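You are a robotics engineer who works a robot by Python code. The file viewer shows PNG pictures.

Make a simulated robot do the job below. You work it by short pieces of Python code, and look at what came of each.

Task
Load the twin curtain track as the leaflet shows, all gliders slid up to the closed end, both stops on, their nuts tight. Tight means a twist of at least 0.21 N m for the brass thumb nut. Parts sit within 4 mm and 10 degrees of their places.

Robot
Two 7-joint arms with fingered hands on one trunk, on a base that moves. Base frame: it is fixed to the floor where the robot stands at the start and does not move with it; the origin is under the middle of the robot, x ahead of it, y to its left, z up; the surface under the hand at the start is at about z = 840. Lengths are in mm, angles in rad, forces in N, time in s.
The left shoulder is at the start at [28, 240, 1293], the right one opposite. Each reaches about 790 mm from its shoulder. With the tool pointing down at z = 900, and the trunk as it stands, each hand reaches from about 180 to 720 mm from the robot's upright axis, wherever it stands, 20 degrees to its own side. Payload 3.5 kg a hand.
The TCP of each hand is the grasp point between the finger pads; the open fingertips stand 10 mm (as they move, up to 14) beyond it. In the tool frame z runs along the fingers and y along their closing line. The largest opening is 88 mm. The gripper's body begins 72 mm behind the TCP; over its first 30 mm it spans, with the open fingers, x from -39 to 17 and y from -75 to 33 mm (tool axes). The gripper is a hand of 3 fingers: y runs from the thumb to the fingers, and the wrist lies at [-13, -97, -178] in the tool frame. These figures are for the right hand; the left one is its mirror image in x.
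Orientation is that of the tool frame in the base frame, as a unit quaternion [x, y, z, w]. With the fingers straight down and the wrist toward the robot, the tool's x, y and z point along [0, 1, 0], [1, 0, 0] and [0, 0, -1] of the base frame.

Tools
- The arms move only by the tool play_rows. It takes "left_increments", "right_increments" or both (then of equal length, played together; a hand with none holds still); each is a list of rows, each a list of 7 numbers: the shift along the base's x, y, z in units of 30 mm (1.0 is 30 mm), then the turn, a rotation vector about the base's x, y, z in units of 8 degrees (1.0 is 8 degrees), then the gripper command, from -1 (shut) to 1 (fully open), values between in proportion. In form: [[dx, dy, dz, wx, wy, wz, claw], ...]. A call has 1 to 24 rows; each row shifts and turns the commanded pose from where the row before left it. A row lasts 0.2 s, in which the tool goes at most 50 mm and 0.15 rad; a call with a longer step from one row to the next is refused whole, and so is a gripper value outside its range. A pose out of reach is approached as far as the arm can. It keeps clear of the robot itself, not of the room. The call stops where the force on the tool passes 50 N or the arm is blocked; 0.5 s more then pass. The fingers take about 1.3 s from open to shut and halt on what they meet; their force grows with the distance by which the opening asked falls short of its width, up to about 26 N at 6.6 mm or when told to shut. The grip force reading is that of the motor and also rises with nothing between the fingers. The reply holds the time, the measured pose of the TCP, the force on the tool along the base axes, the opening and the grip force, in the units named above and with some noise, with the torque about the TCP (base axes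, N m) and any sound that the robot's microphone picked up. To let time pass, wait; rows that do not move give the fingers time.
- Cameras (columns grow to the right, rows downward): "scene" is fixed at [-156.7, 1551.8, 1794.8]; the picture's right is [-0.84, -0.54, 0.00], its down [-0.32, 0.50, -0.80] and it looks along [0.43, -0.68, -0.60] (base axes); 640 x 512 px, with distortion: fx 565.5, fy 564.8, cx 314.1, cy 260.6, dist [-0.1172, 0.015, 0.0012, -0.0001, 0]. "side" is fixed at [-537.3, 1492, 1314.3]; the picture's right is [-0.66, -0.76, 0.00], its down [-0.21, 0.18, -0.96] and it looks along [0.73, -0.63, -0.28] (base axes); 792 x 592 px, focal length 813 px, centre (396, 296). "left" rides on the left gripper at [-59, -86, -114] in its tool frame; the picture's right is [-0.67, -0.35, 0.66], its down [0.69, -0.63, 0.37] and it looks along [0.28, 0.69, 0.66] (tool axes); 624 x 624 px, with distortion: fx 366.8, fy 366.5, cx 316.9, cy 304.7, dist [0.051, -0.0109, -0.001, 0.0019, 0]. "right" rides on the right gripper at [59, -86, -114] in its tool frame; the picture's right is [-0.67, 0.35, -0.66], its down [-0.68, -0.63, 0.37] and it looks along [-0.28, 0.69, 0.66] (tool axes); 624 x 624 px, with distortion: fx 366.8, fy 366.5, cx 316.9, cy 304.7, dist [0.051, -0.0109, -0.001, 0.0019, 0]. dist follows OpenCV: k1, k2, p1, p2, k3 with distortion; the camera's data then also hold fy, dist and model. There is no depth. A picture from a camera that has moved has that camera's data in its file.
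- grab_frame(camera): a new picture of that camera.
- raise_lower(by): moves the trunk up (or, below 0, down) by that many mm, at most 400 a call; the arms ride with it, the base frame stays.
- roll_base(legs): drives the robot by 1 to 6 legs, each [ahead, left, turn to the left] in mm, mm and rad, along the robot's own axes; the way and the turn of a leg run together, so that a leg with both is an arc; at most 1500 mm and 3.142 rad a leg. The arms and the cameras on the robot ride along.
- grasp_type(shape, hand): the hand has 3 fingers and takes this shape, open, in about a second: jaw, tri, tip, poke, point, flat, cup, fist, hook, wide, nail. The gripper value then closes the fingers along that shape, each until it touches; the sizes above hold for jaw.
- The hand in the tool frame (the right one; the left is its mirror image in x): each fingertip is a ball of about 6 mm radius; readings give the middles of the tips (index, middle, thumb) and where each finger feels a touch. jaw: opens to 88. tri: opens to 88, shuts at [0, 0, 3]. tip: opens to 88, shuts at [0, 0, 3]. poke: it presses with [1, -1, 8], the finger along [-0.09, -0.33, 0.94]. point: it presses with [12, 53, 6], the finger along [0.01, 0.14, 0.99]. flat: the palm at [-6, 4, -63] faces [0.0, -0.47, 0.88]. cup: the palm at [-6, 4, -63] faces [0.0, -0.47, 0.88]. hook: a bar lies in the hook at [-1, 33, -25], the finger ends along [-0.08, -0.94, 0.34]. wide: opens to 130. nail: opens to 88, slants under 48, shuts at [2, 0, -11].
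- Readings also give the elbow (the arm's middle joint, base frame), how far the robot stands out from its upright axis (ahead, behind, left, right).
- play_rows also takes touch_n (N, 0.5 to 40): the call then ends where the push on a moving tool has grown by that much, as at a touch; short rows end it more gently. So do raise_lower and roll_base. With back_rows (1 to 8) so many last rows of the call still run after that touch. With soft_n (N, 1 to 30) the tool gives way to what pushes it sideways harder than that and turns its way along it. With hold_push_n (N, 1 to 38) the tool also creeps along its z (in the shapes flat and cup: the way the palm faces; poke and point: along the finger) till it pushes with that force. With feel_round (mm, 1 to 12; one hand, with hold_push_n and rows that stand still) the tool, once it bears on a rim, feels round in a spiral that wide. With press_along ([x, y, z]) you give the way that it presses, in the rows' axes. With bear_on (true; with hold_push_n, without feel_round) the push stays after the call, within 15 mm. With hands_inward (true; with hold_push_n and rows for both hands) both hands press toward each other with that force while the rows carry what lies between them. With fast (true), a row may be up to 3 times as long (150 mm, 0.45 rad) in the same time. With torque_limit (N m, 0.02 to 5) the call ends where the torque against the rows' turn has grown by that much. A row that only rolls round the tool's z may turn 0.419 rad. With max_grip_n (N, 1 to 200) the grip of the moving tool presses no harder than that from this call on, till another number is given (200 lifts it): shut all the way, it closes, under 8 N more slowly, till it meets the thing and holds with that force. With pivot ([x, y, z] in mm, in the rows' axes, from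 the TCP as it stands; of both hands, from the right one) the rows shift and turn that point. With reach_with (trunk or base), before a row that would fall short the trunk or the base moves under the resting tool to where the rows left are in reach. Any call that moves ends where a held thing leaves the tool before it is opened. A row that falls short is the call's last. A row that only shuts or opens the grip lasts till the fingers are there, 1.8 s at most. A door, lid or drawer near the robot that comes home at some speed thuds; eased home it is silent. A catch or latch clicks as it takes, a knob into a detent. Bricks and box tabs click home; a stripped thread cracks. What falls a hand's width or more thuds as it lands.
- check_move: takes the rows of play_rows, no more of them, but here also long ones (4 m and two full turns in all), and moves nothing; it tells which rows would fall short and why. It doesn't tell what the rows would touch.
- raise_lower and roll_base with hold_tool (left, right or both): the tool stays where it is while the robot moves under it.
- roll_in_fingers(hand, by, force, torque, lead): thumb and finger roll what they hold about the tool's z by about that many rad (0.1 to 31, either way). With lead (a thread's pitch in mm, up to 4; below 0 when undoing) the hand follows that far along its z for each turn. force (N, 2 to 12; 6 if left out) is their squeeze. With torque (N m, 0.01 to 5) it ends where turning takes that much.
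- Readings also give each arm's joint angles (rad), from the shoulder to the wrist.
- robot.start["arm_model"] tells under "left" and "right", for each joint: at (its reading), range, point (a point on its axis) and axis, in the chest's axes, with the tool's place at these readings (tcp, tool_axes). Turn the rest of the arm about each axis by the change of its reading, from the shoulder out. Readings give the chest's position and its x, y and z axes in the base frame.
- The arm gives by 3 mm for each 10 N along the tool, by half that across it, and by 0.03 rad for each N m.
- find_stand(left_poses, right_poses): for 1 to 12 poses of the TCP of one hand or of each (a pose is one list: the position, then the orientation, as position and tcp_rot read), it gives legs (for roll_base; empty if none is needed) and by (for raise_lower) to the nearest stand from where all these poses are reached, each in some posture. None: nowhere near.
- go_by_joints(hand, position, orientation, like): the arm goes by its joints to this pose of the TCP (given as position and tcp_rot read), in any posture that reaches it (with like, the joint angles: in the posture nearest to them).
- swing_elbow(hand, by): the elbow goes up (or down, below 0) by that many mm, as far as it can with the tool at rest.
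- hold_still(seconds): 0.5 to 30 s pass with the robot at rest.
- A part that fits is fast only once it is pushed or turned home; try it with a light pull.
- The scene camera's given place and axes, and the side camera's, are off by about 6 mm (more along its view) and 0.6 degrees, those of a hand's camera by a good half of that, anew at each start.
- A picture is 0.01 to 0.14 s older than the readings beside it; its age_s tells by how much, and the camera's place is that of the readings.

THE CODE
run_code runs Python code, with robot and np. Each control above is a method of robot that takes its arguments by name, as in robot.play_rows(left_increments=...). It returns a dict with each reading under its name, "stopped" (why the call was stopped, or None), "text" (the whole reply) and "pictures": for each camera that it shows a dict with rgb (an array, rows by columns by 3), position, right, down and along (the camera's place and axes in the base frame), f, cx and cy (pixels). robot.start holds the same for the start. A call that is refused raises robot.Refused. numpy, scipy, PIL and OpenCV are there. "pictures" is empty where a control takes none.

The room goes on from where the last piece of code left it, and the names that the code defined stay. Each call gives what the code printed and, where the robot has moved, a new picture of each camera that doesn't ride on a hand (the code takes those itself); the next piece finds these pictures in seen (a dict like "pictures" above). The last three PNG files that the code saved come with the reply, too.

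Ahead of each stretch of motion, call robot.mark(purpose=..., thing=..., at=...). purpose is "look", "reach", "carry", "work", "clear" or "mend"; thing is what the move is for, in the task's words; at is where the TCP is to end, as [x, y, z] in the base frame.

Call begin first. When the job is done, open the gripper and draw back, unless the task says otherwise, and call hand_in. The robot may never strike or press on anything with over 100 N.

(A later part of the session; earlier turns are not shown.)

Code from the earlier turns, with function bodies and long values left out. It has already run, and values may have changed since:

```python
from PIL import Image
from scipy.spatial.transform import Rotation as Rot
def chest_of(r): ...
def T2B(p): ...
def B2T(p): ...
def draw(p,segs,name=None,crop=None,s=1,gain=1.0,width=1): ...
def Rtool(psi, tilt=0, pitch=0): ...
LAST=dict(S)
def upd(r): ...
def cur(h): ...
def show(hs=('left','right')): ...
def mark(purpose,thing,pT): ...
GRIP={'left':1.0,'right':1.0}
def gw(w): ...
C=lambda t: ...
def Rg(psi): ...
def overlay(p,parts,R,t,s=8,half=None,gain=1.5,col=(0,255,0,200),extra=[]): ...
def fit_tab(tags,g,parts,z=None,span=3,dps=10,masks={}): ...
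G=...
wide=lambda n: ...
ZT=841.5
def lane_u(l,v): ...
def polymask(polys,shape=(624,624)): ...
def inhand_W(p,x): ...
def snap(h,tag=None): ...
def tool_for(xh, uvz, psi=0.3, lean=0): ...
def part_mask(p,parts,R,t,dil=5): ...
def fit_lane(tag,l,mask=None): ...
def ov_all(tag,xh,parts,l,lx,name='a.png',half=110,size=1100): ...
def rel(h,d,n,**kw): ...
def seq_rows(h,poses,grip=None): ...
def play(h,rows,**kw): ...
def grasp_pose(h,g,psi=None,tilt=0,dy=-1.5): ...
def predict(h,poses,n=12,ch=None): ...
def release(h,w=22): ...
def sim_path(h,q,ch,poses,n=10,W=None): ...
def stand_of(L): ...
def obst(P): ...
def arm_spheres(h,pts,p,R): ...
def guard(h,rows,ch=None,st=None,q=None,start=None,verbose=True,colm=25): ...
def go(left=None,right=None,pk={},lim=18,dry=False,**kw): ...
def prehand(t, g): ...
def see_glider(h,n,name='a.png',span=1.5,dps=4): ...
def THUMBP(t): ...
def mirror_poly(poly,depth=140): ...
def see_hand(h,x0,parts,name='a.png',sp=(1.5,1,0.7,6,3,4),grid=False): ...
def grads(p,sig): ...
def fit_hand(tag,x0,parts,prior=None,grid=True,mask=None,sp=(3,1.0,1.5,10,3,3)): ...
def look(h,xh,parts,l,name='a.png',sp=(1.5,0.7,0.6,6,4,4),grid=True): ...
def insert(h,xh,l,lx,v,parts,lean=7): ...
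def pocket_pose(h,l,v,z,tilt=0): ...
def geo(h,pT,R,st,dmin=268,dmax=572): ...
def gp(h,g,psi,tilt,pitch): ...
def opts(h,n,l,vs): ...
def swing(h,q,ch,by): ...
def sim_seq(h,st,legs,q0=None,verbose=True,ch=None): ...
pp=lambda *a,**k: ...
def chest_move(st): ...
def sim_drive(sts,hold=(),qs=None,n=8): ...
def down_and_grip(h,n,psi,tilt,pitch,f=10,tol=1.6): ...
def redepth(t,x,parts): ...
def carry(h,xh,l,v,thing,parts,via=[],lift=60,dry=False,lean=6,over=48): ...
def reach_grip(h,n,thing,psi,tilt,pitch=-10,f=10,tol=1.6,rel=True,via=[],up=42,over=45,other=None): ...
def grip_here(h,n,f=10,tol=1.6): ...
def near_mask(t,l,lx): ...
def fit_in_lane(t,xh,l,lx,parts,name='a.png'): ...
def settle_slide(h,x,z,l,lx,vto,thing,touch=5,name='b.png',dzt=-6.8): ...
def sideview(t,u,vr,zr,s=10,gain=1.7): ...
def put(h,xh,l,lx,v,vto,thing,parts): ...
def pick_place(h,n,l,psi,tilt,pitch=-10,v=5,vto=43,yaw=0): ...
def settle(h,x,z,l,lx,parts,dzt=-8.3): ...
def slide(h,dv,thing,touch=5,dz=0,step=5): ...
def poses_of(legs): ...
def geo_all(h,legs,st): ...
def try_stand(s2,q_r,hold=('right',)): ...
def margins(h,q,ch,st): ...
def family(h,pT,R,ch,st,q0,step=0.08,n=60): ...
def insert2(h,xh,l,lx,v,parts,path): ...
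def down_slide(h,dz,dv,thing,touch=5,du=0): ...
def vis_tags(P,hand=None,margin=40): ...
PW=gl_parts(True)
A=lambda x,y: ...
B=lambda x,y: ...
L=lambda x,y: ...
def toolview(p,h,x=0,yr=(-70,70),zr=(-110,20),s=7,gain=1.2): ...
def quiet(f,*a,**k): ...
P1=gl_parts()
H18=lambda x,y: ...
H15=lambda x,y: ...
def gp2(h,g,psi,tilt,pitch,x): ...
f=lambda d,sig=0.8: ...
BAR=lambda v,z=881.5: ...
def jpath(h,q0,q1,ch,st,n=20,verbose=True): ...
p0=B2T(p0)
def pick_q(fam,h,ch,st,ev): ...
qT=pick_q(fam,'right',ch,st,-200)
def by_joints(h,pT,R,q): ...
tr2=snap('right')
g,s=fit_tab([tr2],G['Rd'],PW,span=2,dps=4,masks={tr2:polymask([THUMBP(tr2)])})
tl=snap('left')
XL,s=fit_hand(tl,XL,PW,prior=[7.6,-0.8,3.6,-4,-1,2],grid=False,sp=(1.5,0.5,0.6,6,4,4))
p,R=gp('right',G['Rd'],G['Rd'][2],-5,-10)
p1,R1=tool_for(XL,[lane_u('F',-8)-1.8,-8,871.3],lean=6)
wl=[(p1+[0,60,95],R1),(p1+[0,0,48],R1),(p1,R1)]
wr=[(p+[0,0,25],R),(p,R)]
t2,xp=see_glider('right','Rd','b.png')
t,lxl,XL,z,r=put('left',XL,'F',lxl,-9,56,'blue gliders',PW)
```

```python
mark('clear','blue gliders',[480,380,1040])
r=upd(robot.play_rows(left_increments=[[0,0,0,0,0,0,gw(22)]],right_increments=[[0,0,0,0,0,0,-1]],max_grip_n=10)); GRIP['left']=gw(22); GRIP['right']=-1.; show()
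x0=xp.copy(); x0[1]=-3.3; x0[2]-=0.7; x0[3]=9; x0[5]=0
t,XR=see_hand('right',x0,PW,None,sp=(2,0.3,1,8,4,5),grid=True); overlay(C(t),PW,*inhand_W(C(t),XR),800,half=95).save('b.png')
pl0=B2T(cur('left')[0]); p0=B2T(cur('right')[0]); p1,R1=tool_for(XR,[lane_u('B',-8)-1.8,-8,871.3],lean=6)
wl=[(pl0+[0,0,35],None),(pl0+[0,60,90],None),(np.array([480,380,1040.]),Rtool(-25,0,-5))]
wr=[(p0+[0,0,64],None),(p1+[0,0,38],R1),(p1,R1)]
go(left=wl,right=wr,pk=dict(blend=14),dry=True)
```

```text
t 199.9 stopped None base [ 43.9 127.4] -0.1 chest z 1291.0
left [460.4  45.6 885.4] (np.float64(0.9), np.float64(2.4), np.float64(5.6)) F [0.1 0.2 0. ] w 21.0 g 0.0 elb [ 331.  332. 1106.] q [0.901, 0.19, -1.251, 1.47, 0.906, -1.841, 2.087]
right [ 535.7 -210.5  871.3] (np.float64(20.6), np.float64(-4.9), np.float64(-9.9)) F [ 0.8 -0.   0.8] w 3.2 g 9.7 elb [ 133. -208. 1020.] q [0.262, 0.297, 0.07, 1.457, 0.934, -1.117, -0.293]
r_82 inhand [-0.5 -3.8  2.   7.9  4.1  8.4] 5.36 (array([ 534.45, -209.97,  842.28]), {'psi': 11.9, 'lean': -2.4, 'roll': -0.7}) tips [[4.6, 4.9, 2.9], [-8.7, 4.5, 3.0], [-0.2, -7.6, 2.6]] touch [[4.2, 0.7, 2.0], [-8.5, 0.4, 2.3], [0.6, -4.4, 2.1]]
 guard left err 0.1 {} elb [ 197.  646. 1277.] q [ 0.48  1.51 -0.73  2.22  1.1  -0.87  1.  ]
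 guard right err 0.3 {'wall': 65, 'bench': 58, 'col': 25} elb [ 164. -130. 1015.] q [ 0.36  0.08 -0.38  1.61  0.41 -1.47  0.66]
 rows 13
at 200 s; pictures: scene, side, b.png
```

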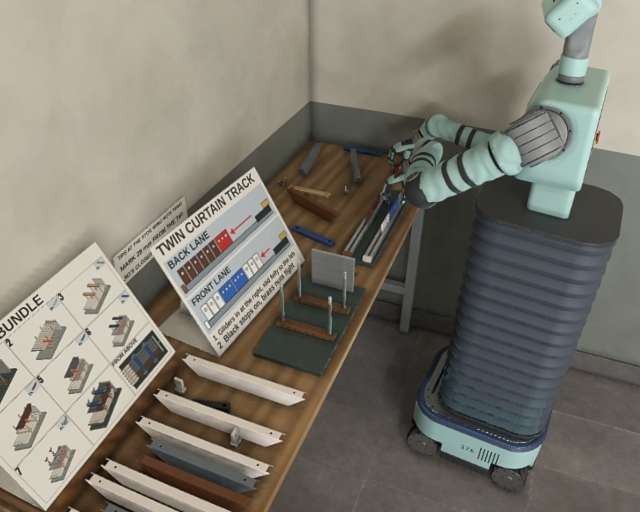

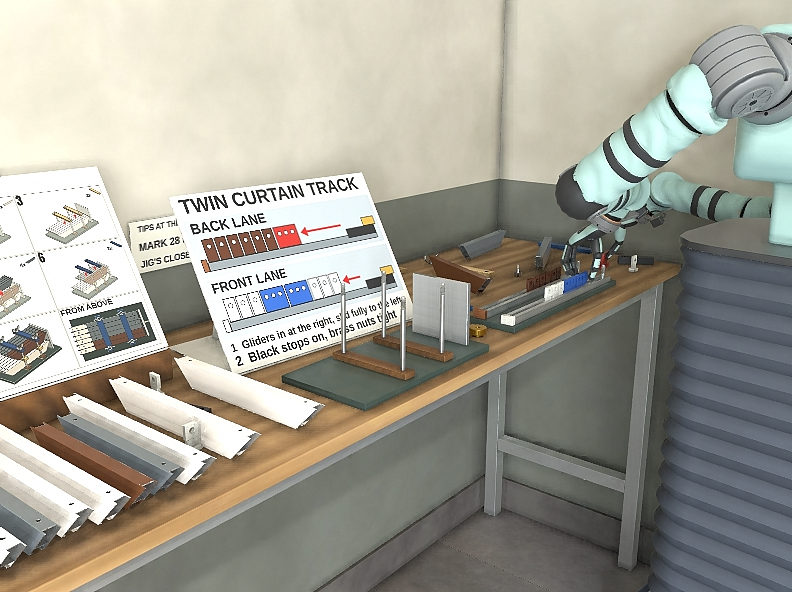

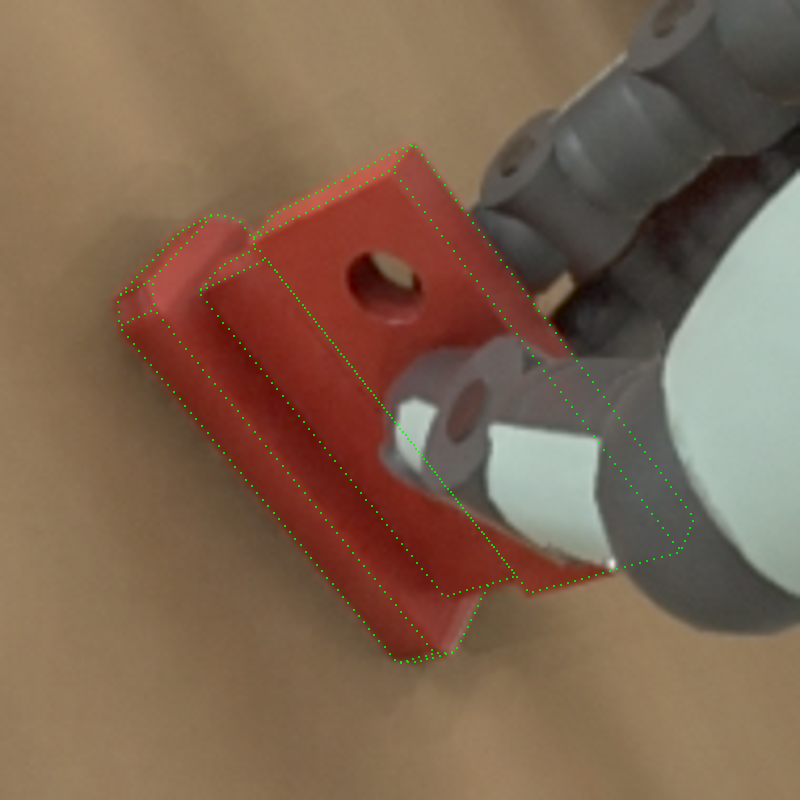

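```python
wl=[(pl0+[0,0,35],None),(pl0+[0,50,90],None),(np.array([500,360,1035.]),Rtool(-10,0,-5))]
mark('carry','red glider',p1); r=go(left=wl,right=wr,pk=dict(blend=14))
t,XR,lx=look('right',XR,PW,'B',sp=(1.5,0.4,0.5,6,4,4))
```

```text
guard left err 0.3 {} elb [ 229.  627. 1235.] q [ 0.56  1.32 -0.76  2.22  1.   -1.26  1.43]
 guard right err 0.2 {'wall': 65, 'bench': 59, 'col': 28} elb [ 164. -129. 1015.] q [ 0.36  0.08 -0.38  1.61  0.41 -1.47  0.66]
>> ["left joints allow a turn about the tool's z of: [5.061, -1.047]", "right joints allow a turn about the tool's z of: [0.698, -2.269]", 'stops so far: 1']
t 203.4 stopped None base [ 43.9 127.4] -0.1 chest z 1291.6
left [ 498.   361.8 1033.6] (np.float64(-10.3), np.float64(0.1), np.float64(-5.4)) F [ 0.1  0.5 -0.2] w 21.0 g 0.1 elb [ 227.  630. 1237.] q [0.552, 1.333, -0.757, 2.236, 0.984, -1.25, 1.435]
right [522.3  -7.6 898.6] (np.float64(9.5), np.float64(-3.9), np.float64(-1.5)) F [-0.5 -0.2  0.4] w 1.5 g 7.1 elb [ 176. -165. 1027.] q [0.415, 0.216, -0.513, 1.628, 0.504, -1.463, 0.808]
r_83 inhand [ 0.2 -4.3  2.1  8.8  1.9  6.9] 5.64 foot [516.46  -8.94 871.09] {'psi': 2.1, 'lean': 6.8, 'roll': 2.5} lane [-0.89  0.34 -0.08 -0.12] 4.6 du -2.89 dz 4.67 tips [[4.6, 4.9, 2.9], [-8.7, 4.5, 3.0], [-0.2, -7.6, 2.6]]
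at 203 s; pictures: scene, side, a.png
```

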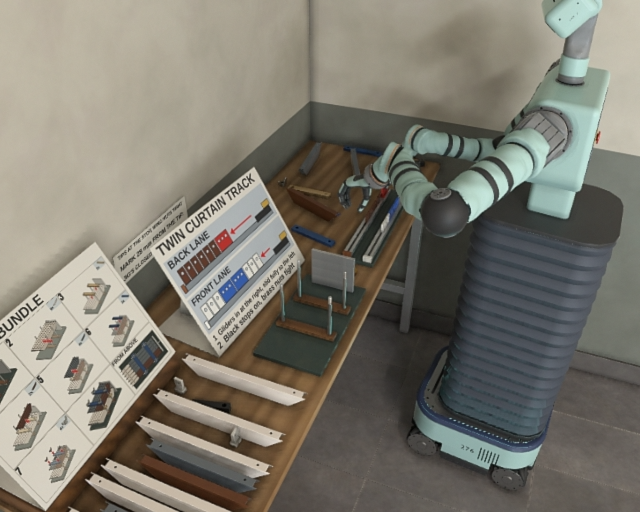

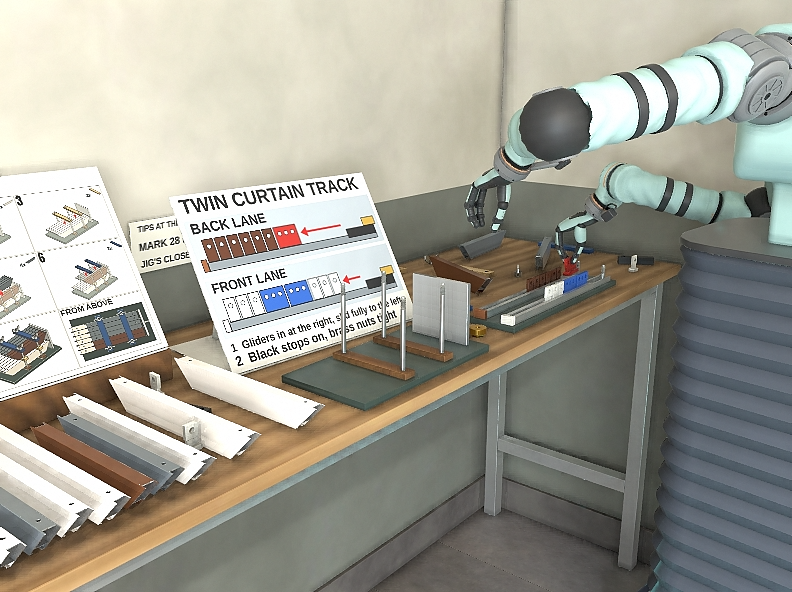

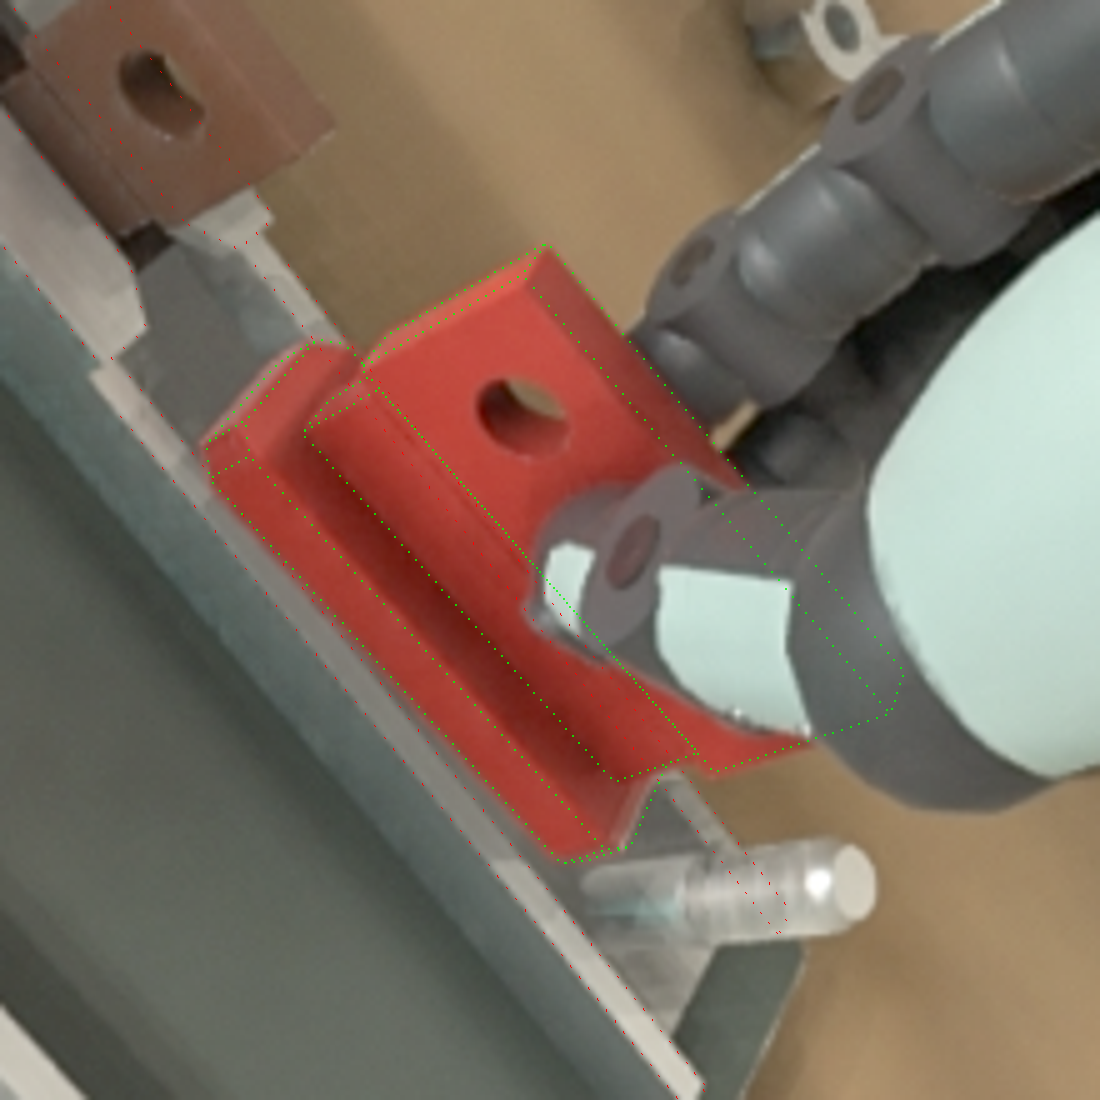

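```python
t,lx,XR,z,r=put('right',XR,'B',lx,-8,164,'red glider',PW)
tl=snap('left'); draw(C(tl),[],'c.png',None,1.6,1.2)
```

```text
>> ['stops so far: 1']
t 205.4 stopped None base [ 43.9 127.3] -0.1 chest z 1291.6
right [522.3  -8.5 886. ] (np.float64(6.9), np.float64(-2.8), np.float64(-8.7)) F [ 0.  0. -1.] w 1.5 g 7.0 elb [ 154. -173. 1020.] q [0.342, 0.236, -0.548, 1.648, 0.325, -1.265, 0.845]
r_84 foot [520.02  -8.57 858.55] {'psi': -0.1, 'lean': -0.1, 'roll': 0.3} lane [-1.1   0.57 -0.65 -0.15] du 0.88 dz -7.30
in lane: du 0.2 v -8.6 dz -6.1 yaw -0.1 lean -1.8 roll 0.0 score 4.93 inhand [ 0.7 -5.5  0.7  7.   2.1  6.7]
>> ['stops so far: 1']
t 209.3 stopped None base [ 43.9 127.3] -0.1 chest z 1290.8
right [521.9  75.6 885.2] (np.float64(7.1), np.float64(-2.3), np.float64(-7.0)) F [ 0.8 -0.5  0. ] w 2.3 g 7.3 elb [ 196. -144. 1036.] q [0.503, 0.166, -0.773, 1.527, 0.309, -1.367, 1.138]
>> ['stops so far: 1']
t 213.4 stopped None base [ 43.9 127.4] -0.1 chest z 1291.9
right [521.9 163.3 884.5] (np.float64(7.0), np.float64(-2.3), np.float64(-7.0)) F [ 1.2 -1.3  1.2] w 1.4 g 6.7 elb [ 223.  -84. 1052.] q [0.628, -0.023, -0.883, 1.306, 0.241, -1.389, 1.3]
r_85 (array([516.8 , 163.77, 857.36]), {'psi': 0.2, 'lean': -0.1, 'roll': -0.3})
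at 213 s; pictures: scene, side, a.png, b.png, c.png
```

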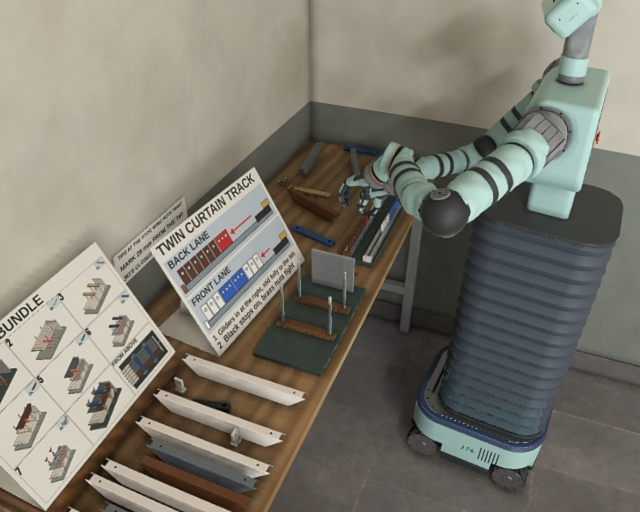

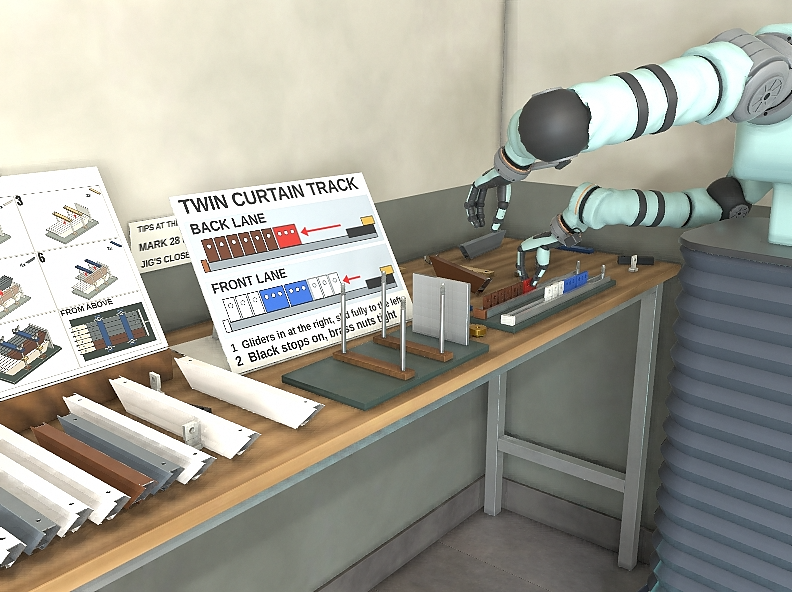

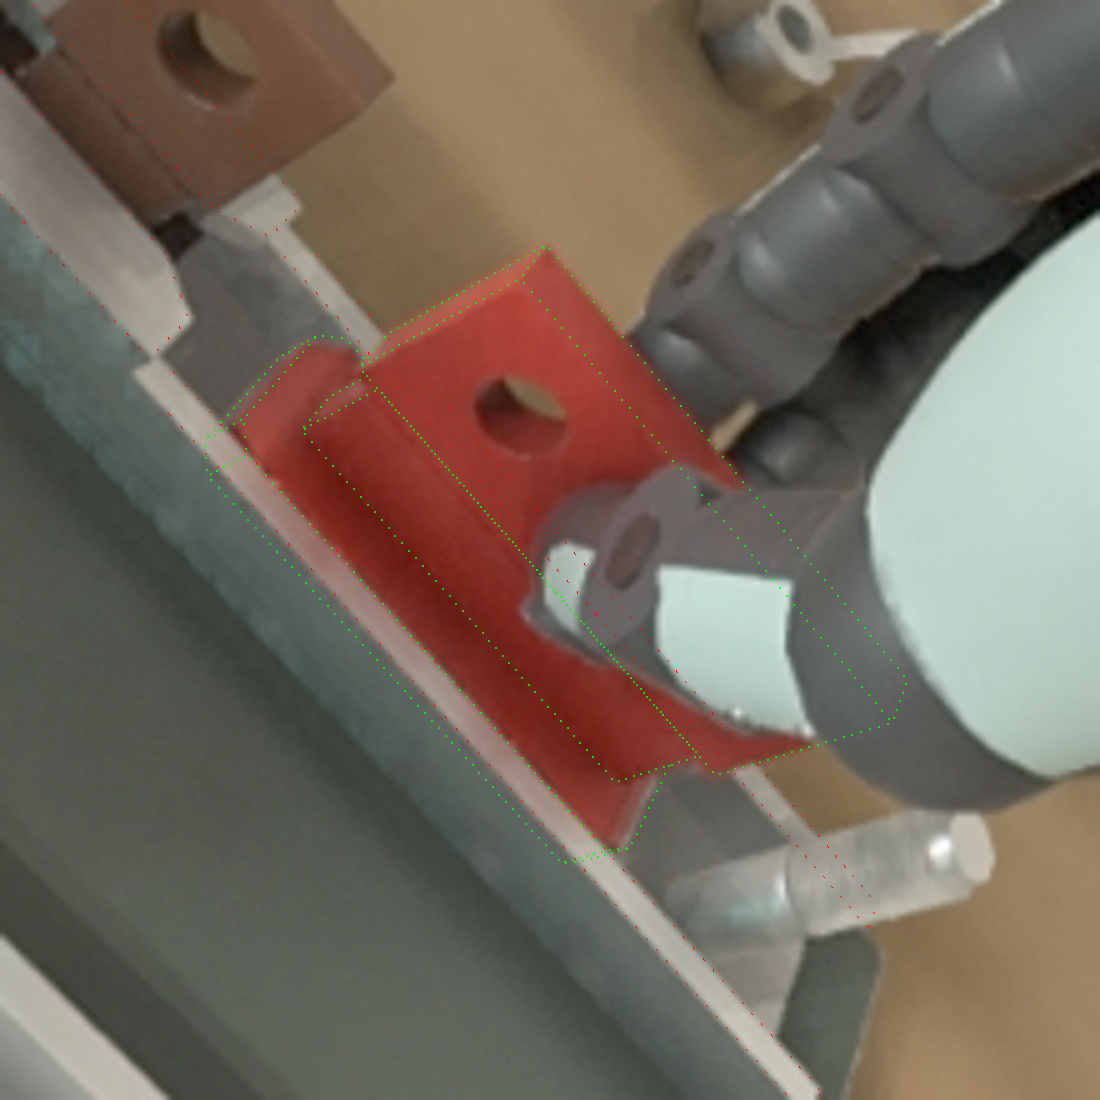

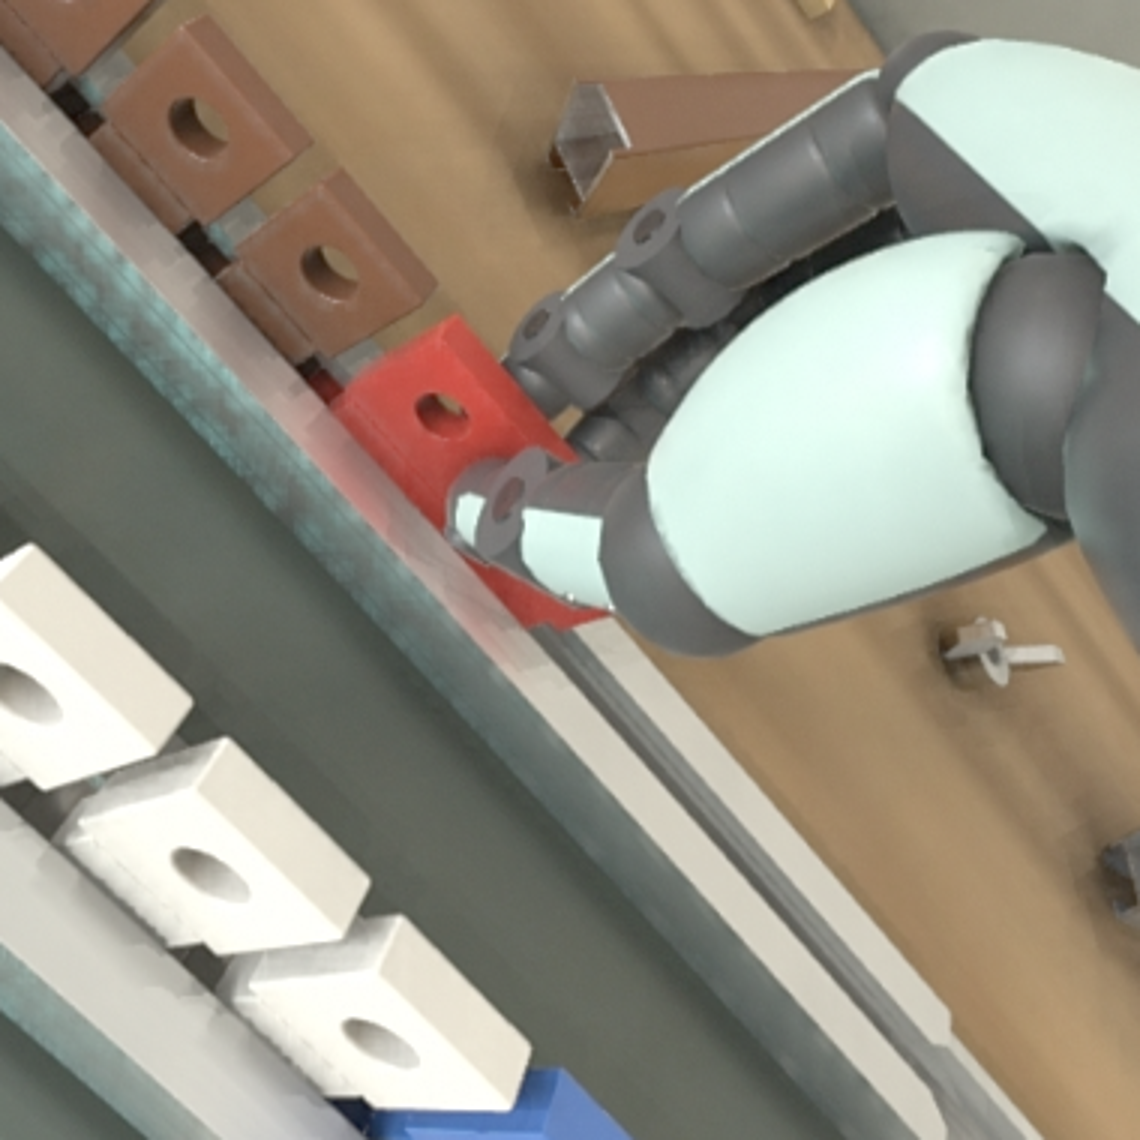

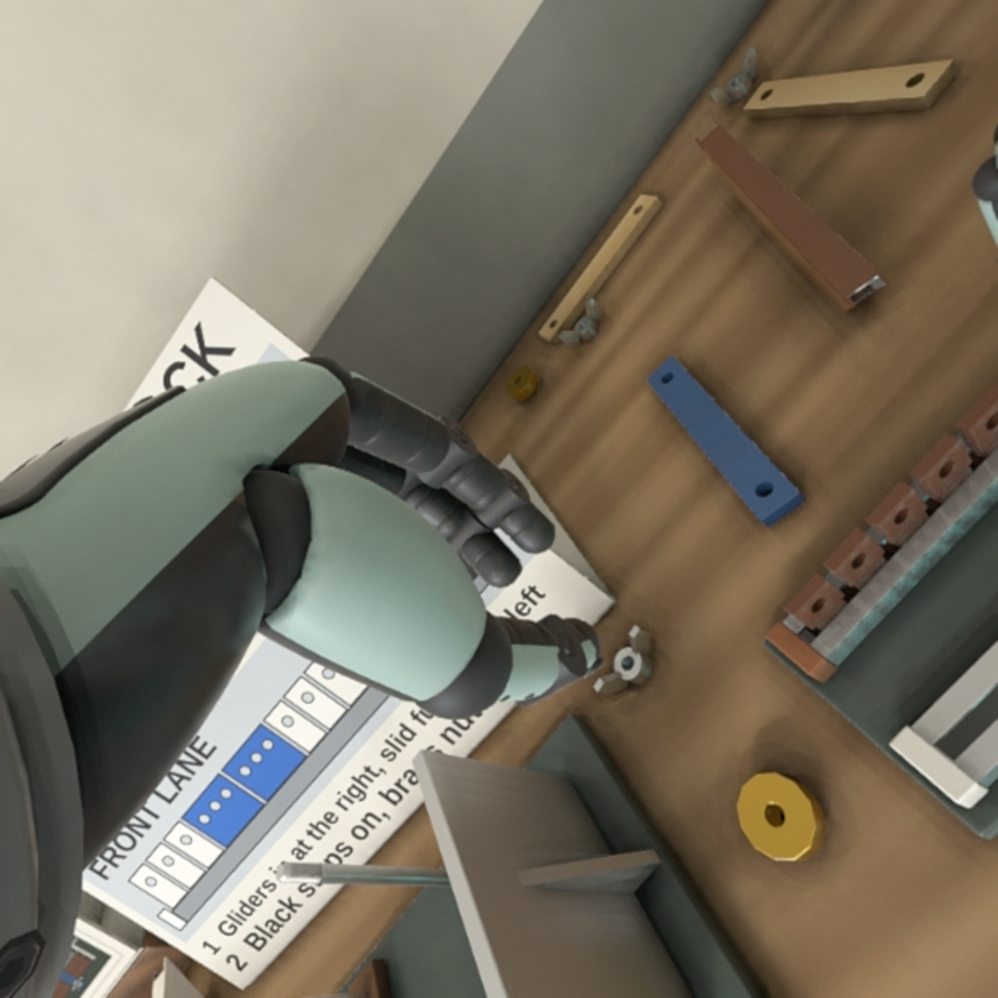

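```python
tl0=tl
t,r=slide('right',16,'red glider',touch=3.5,step=2)
tl=snap('left')
a=draw(C(tl0),[],None,(460,300,600,440),6,1.4); b=draw(C(tl),[],None,(460,300,600,440),6,1.4)
im=Image.new('RGB',(1680,840)); im.paste(a,(0,0)); im.paste(b,(840,0)); im.save('c.png')
x,z=fit_in_lane(t,XR,'B',lx,PW,'a.png')
```

```text
>> ['stops so far: 1']
t 214.9 stopped stopped in row 5 (right hand): the force on the tool changed by as much as was asked; the commanded pose now lies on the row's line, as far along as the tool got base [ 43.9 127.4] -0.1 chest z 1292.1
right [521.5 167.9 885.2] (np.float64(7.1), np.float64(-2.3), np.float64(-7.0)) F [ 1.6 -1.5  1.5] w 2.1 g 9.7 elb [ 231.  -85. 1057.] q [0.665, -0.01, -0.932, 1.292, 0.272, -1.395, 1.354]
in lane: du 0.1 v 167.1 dz -2.5 yaw -1.3 lean -10.8 roll 2.7 score 4.66 inhand [ 2.  -8.4 -6.1 -3.5 -1.7  7.5]
at 215 s; pictures: scene, side, b.png, c.png, a.png
```

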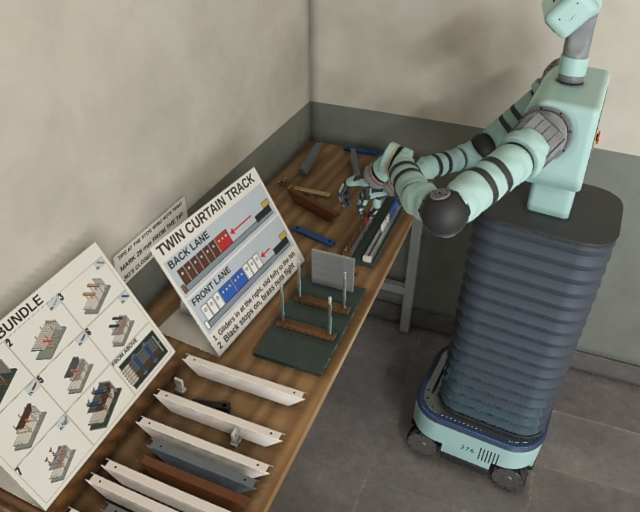

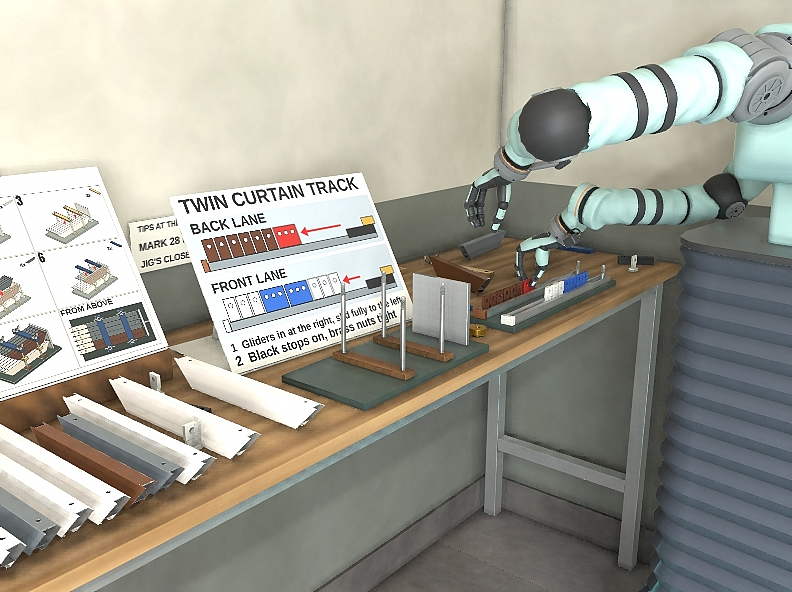

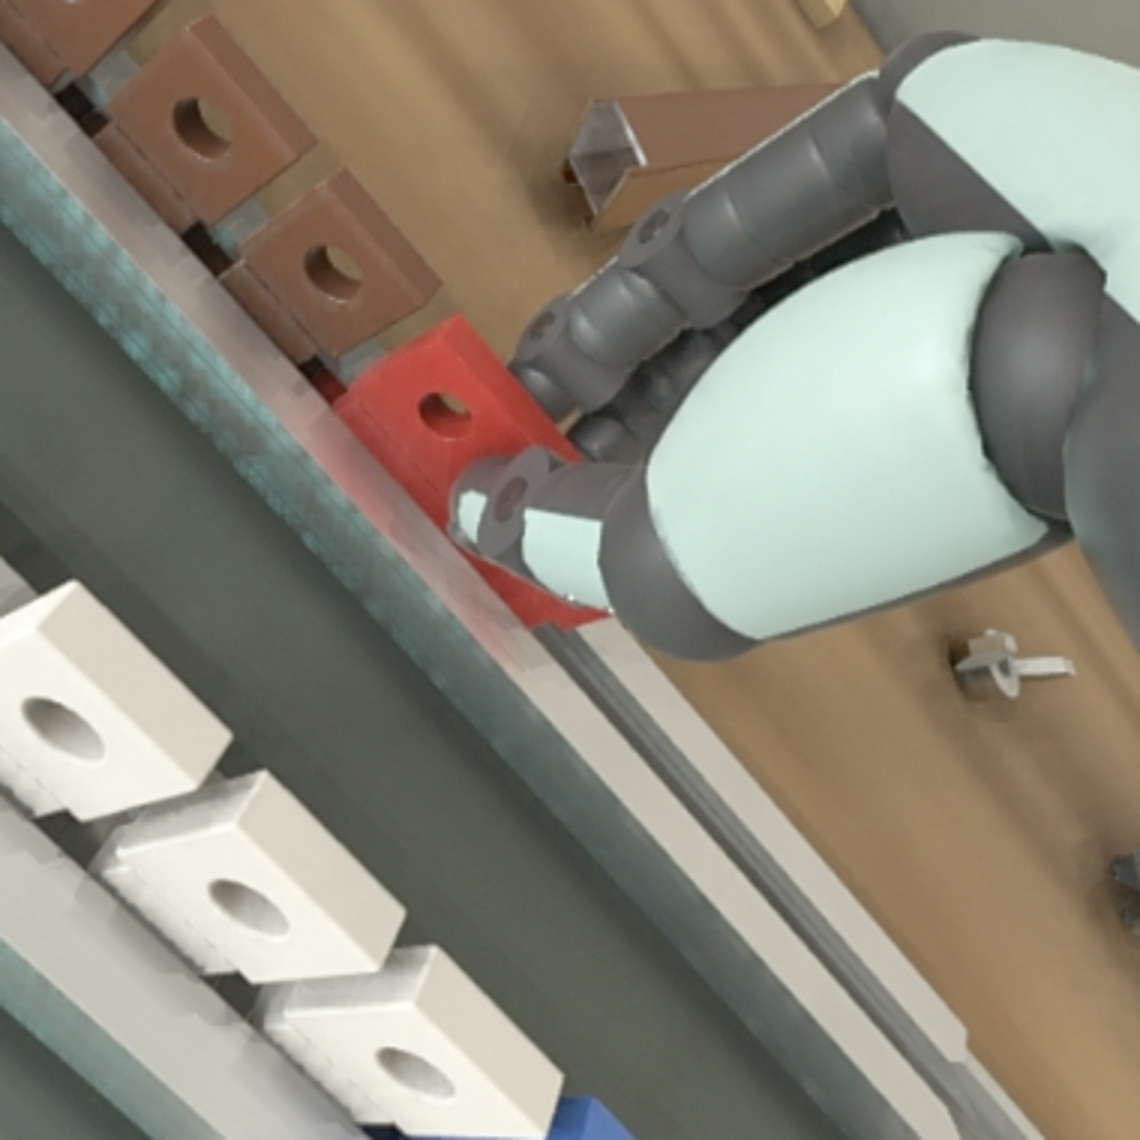

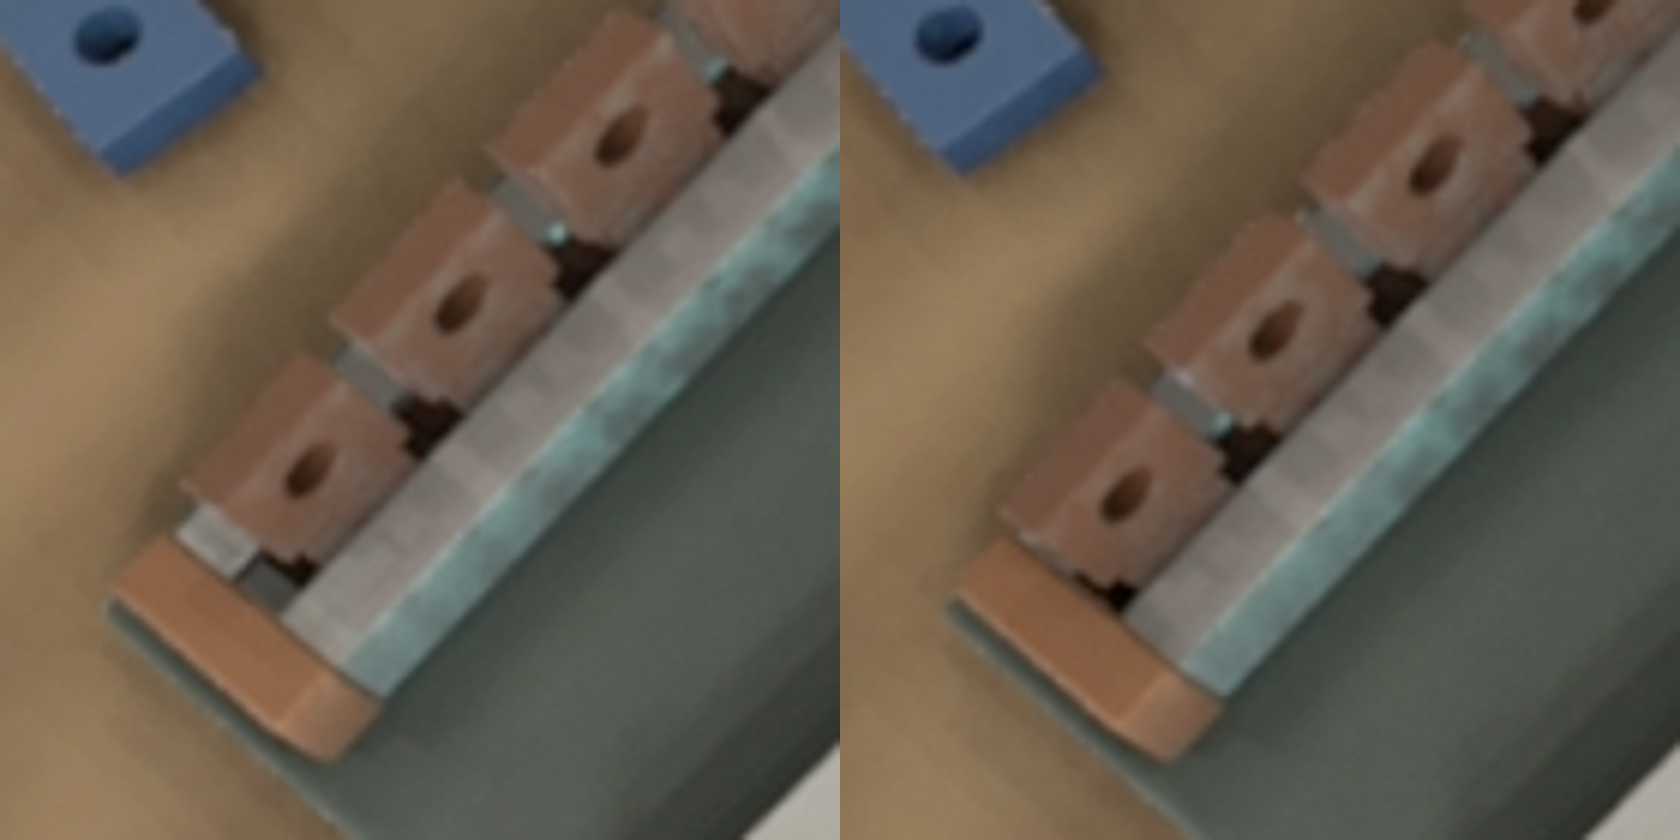

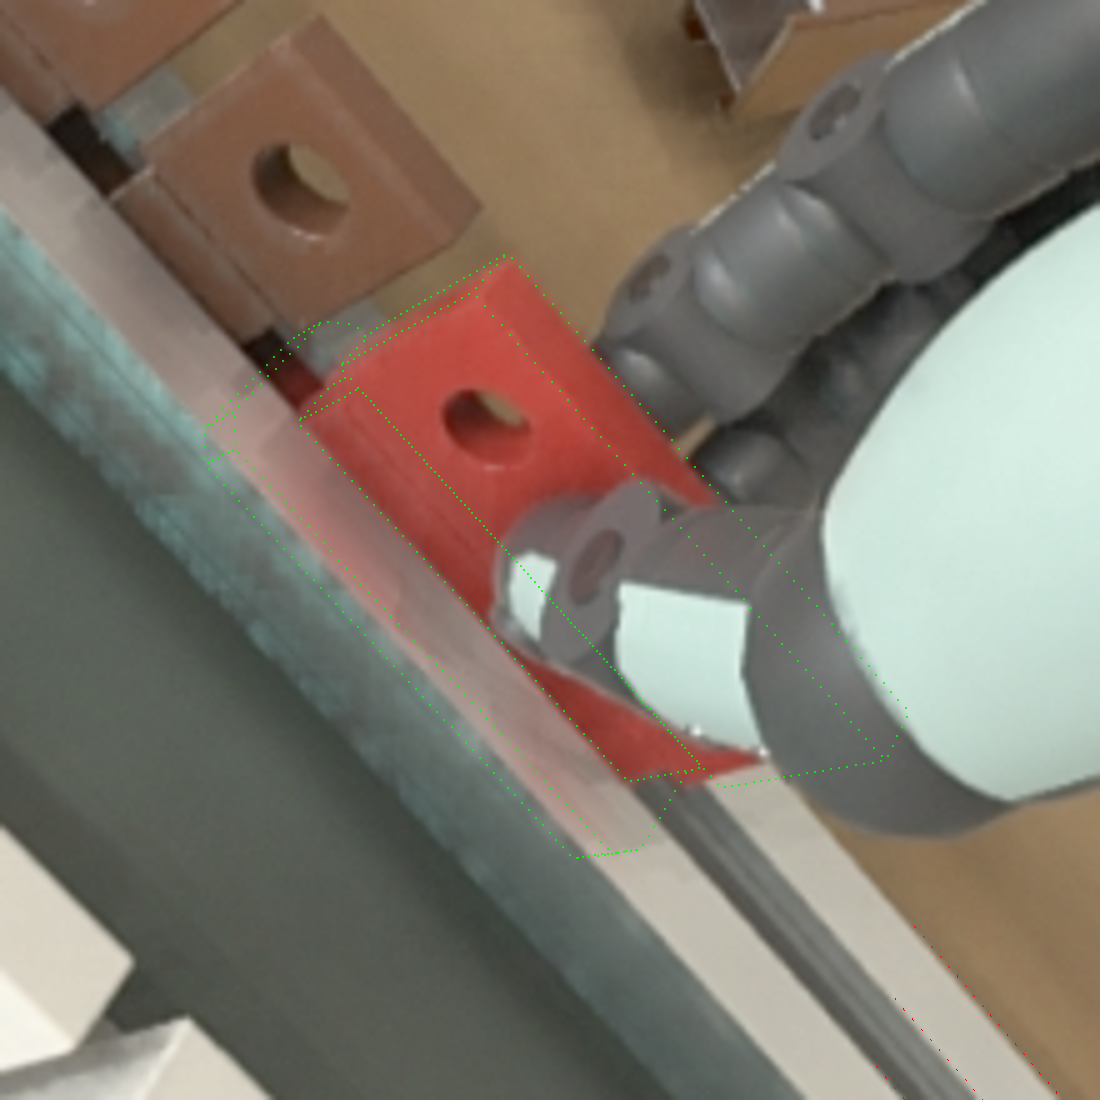

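```python
g,s=fit_tab([tr2],G['W3'],P1,span=3,dps=10); print(g.round(1),s); G['W3']=g
overlay(C(tr2),P1,Rg(g[2]),T2B([g[0],g[1],ZT]),600).save('a.png')
p0,R0=cur('right'); p0=B2T(p0); st=stand_of(LAST); ch=chest_of(LAST)
p3,R3=gp('right',G['W3'],G['W3'][2],0,-10)
for end in ([0,-15,65],[-10,-100,60],[-20,-180,60]):
    E,W,qU=sim_seq('right',st,[('up',[(p0+[0,0,35],R0),(p0+end,R0)])],ch=ch)
    fam3=family('right',p3+[0,0,55],R3,ch,st,qU); q3=pick_q(fam3,'right',ch,st,-205); print(q3.round(2)); jpath('right',qU,q3,ch,st)
```

```text
[ 465.8 -225.3   -1. ] 7.185695309072395
   up err 0.0 {'col': 31} [ 236.  -92. 1061.] [ 0.67  0.01 -0.82  1.49  0.4  -1.61  1.3 ]
[ 0.05  0.29  0.09  1.9   0.73 -1.32  0.31]
{'wall': 81, 'bench': 100, 'col': 35}
[[523.0, 153.0, 949.0], [525.0, 127.0, 943.0], [527.0, 98.0, 938.0], [527.0, 65.0, 933.0], [526.0, 30.0, 928.0], [524.0, -8.0, 924.0], [518.0, -48.0, 921.0], [510.0, -91.0, 919.0], [499.0, -134.0, 919.0], [485.0, -179.0, 921.0], [467.0, -224.0, 926.0]]
   up err 0.0 {'col': 36} [ 212. -164. 1048.] [ 0.56  0.24 -0.77  1.71  0.49 -1.59  1.23]
[ 0.05  0.28  0.1   1.9   0.73 -1.33  0.3 ]
{'wall': 81, 'bench': 104, 'col': 71}
[[513.0, 68.0, 944.0], [515.0, 49.0, 944.0], [516.0, 27.0, 942.0], [517.0, 3.0, 941.0], [516.0, -24.0, 939.0], [513.0, -53.0, 936.0], [509.0, -84.0, 934.0], [503.0, -117.0, 931.0], [494.0, -151.0, 929.0], [482.0, -187.0, 927.0], [467.0, -224.0, 926.0]]
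   up err 0.0 {'col': 38} [ 185. -229. 1054.] [ 0.48  0.45 -0.7   1.86  0.58 -1.52  1.15]
[ 0.06  0.27  0.11  1.9   0.73 -1.33  0.29]
{'wall': 78, 'bench': 104, 'col': 90}
[[503.0, -12.0, 944.0], [505.0, -24.0, 947.0], [507.0, -38.0, 949.0], [508.0, -55.0, 950.0], [508.0, -73.0, 949.0], [507.0, -94.0, 948.0], [504.0, -117.0, 945.0], [498.0, -142.0, 942.0], [490.0, -168.0, 937.0], [480.0, -195.0, 932.0], [467.0, -224.0, 926.0]]
at 215 s; pictures: a.png
```

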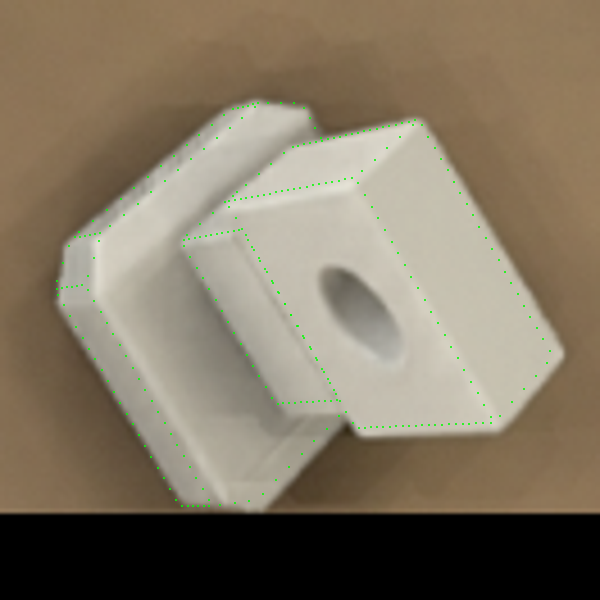

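```python
mark('clear','red glider',p0+[-10,-100,60]); release('right')
r=go(right=[(p0+[0,0,38],None),(p0+[-10,-100,60],None)],pk=dict(blend=12))
qU=np.array(LAST['right_joint angles']); fam3=family('right',p3+[0,0,50],R3,ch,st,qU); q3=pick_q(fam3,'right',ch,st,-205); W,ps=jpath('right',qU,q3,ch,st)
assert W['wall']>50 and ps[:,2].min()>912
mark('reach','white gliders',p3); r=by_joints('right',p3+[0,0,50],R3,q3)
tr3=snap('right'); draw(C(tr3),[],'c.png',None,1.6,1.3)
G['W3'],s=fit_tab([tr3],G['W3'],P1,span=2,dps=5,masks={tr3:polymask([THUMBP(tr3)])}); print(G['W3'].round(1),s)
p3,R3=gp2('right',G['W3'],G['W3'][2],0,-10,[-2,-1.5,2.5])
r=go(right=[(p3+[0,0,25],R3),(p3,R3)],pk=dict(blend=10))
t,xp=see_glider('right','W3')
```

```text
released 18.9 216.4
 guard right err 0.1 {'bench': 84, 'col': 29} elb [ 212. -163. 1048.] q [ 0.56  0.24 -0.77  1.71  0.49 -1.59  1.23]
>> ["right joints allow a turn about the tool's z of: [0.698, -2.967]", 'stops so far: 1']
t 217.9 stopped None base [ 43.9 127.4] -0.1 chest z 1293.3
right [512.7  66.6 943.9] (np.float64(7.1), np.float64(-2.3), np.float64(-7.0)) F [-0.4  0.2  0.3] w 18.9 g 0.1 elb [ 214. -169. 1048.] q [0.571, 0.255, -0.789, 1.73, 0.503, -1.604, 1.253]
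{'wall': 81, 'bench': 99, 'col': 76}
[[511.0, 67.0, 948.0], [513.0, 48.0, 946.0], [515.0, 26.0, 944.0], [515.0, 2.0, 941.0], [514.0, -24.0, 938.0], [512.0, -53.0, 934.0], [508.0, -84.0, 931.0], [502.0, -117.0, 928.0], [493.0, -151.0, 925.0], [481.0, -187.0, 922.0], [467.0, -224.0, 921.0]]
>> ['stops so far: 1']
t 220.2 stopped None base [ 43.9 127.3] -0.1 chest z 1292.0
right [ 466.9 -222.8  919.2] (np.float64(-1.0), np.float64(0.0), np.float64(-9.9)) F [0.3 0.2 0.2] w 18.9 g 0.2 elb [  62. -213. 1009.] q [0.044, 0.335, 0.058, 1.899, 0.728, -1.292, 0.346]
[ 466.9 -225.    -1.5] 6.1231752774241865
 guard right err 0.3 {'wall': 83, 'bench': 49} elb [  56. -207. 1005.] q [ 0.03  0.31  0.02  1.75  0.63 -1.09  0.25]
>> ["right joints allow a turn about the tool's z of: [0.698, -4.712]", 'stops so far: 1']
t 221.0 stopped None base [ 43.9 127.3] -0.1 chest z 1292.0
right [ 467.9 -223.4  867.3] (np.float64(-1.5), np.float64(0.0), np.float64(-9.8)) F [-0.4  1.1 -0.8] w 18.9 g 0.0 elb [  54. -208. 1005.] q [0.019, 0.314, 0.019, 1.749, 0.642, -1.08, 0.251]
r_90 W3 [ 465.6 -224.3    2.7] 5.89 in tool [-1.  -1.9  0.3  9.9  0.3 -4.1]
at 221 s; pictures: scene, side, c.png, a.png
```

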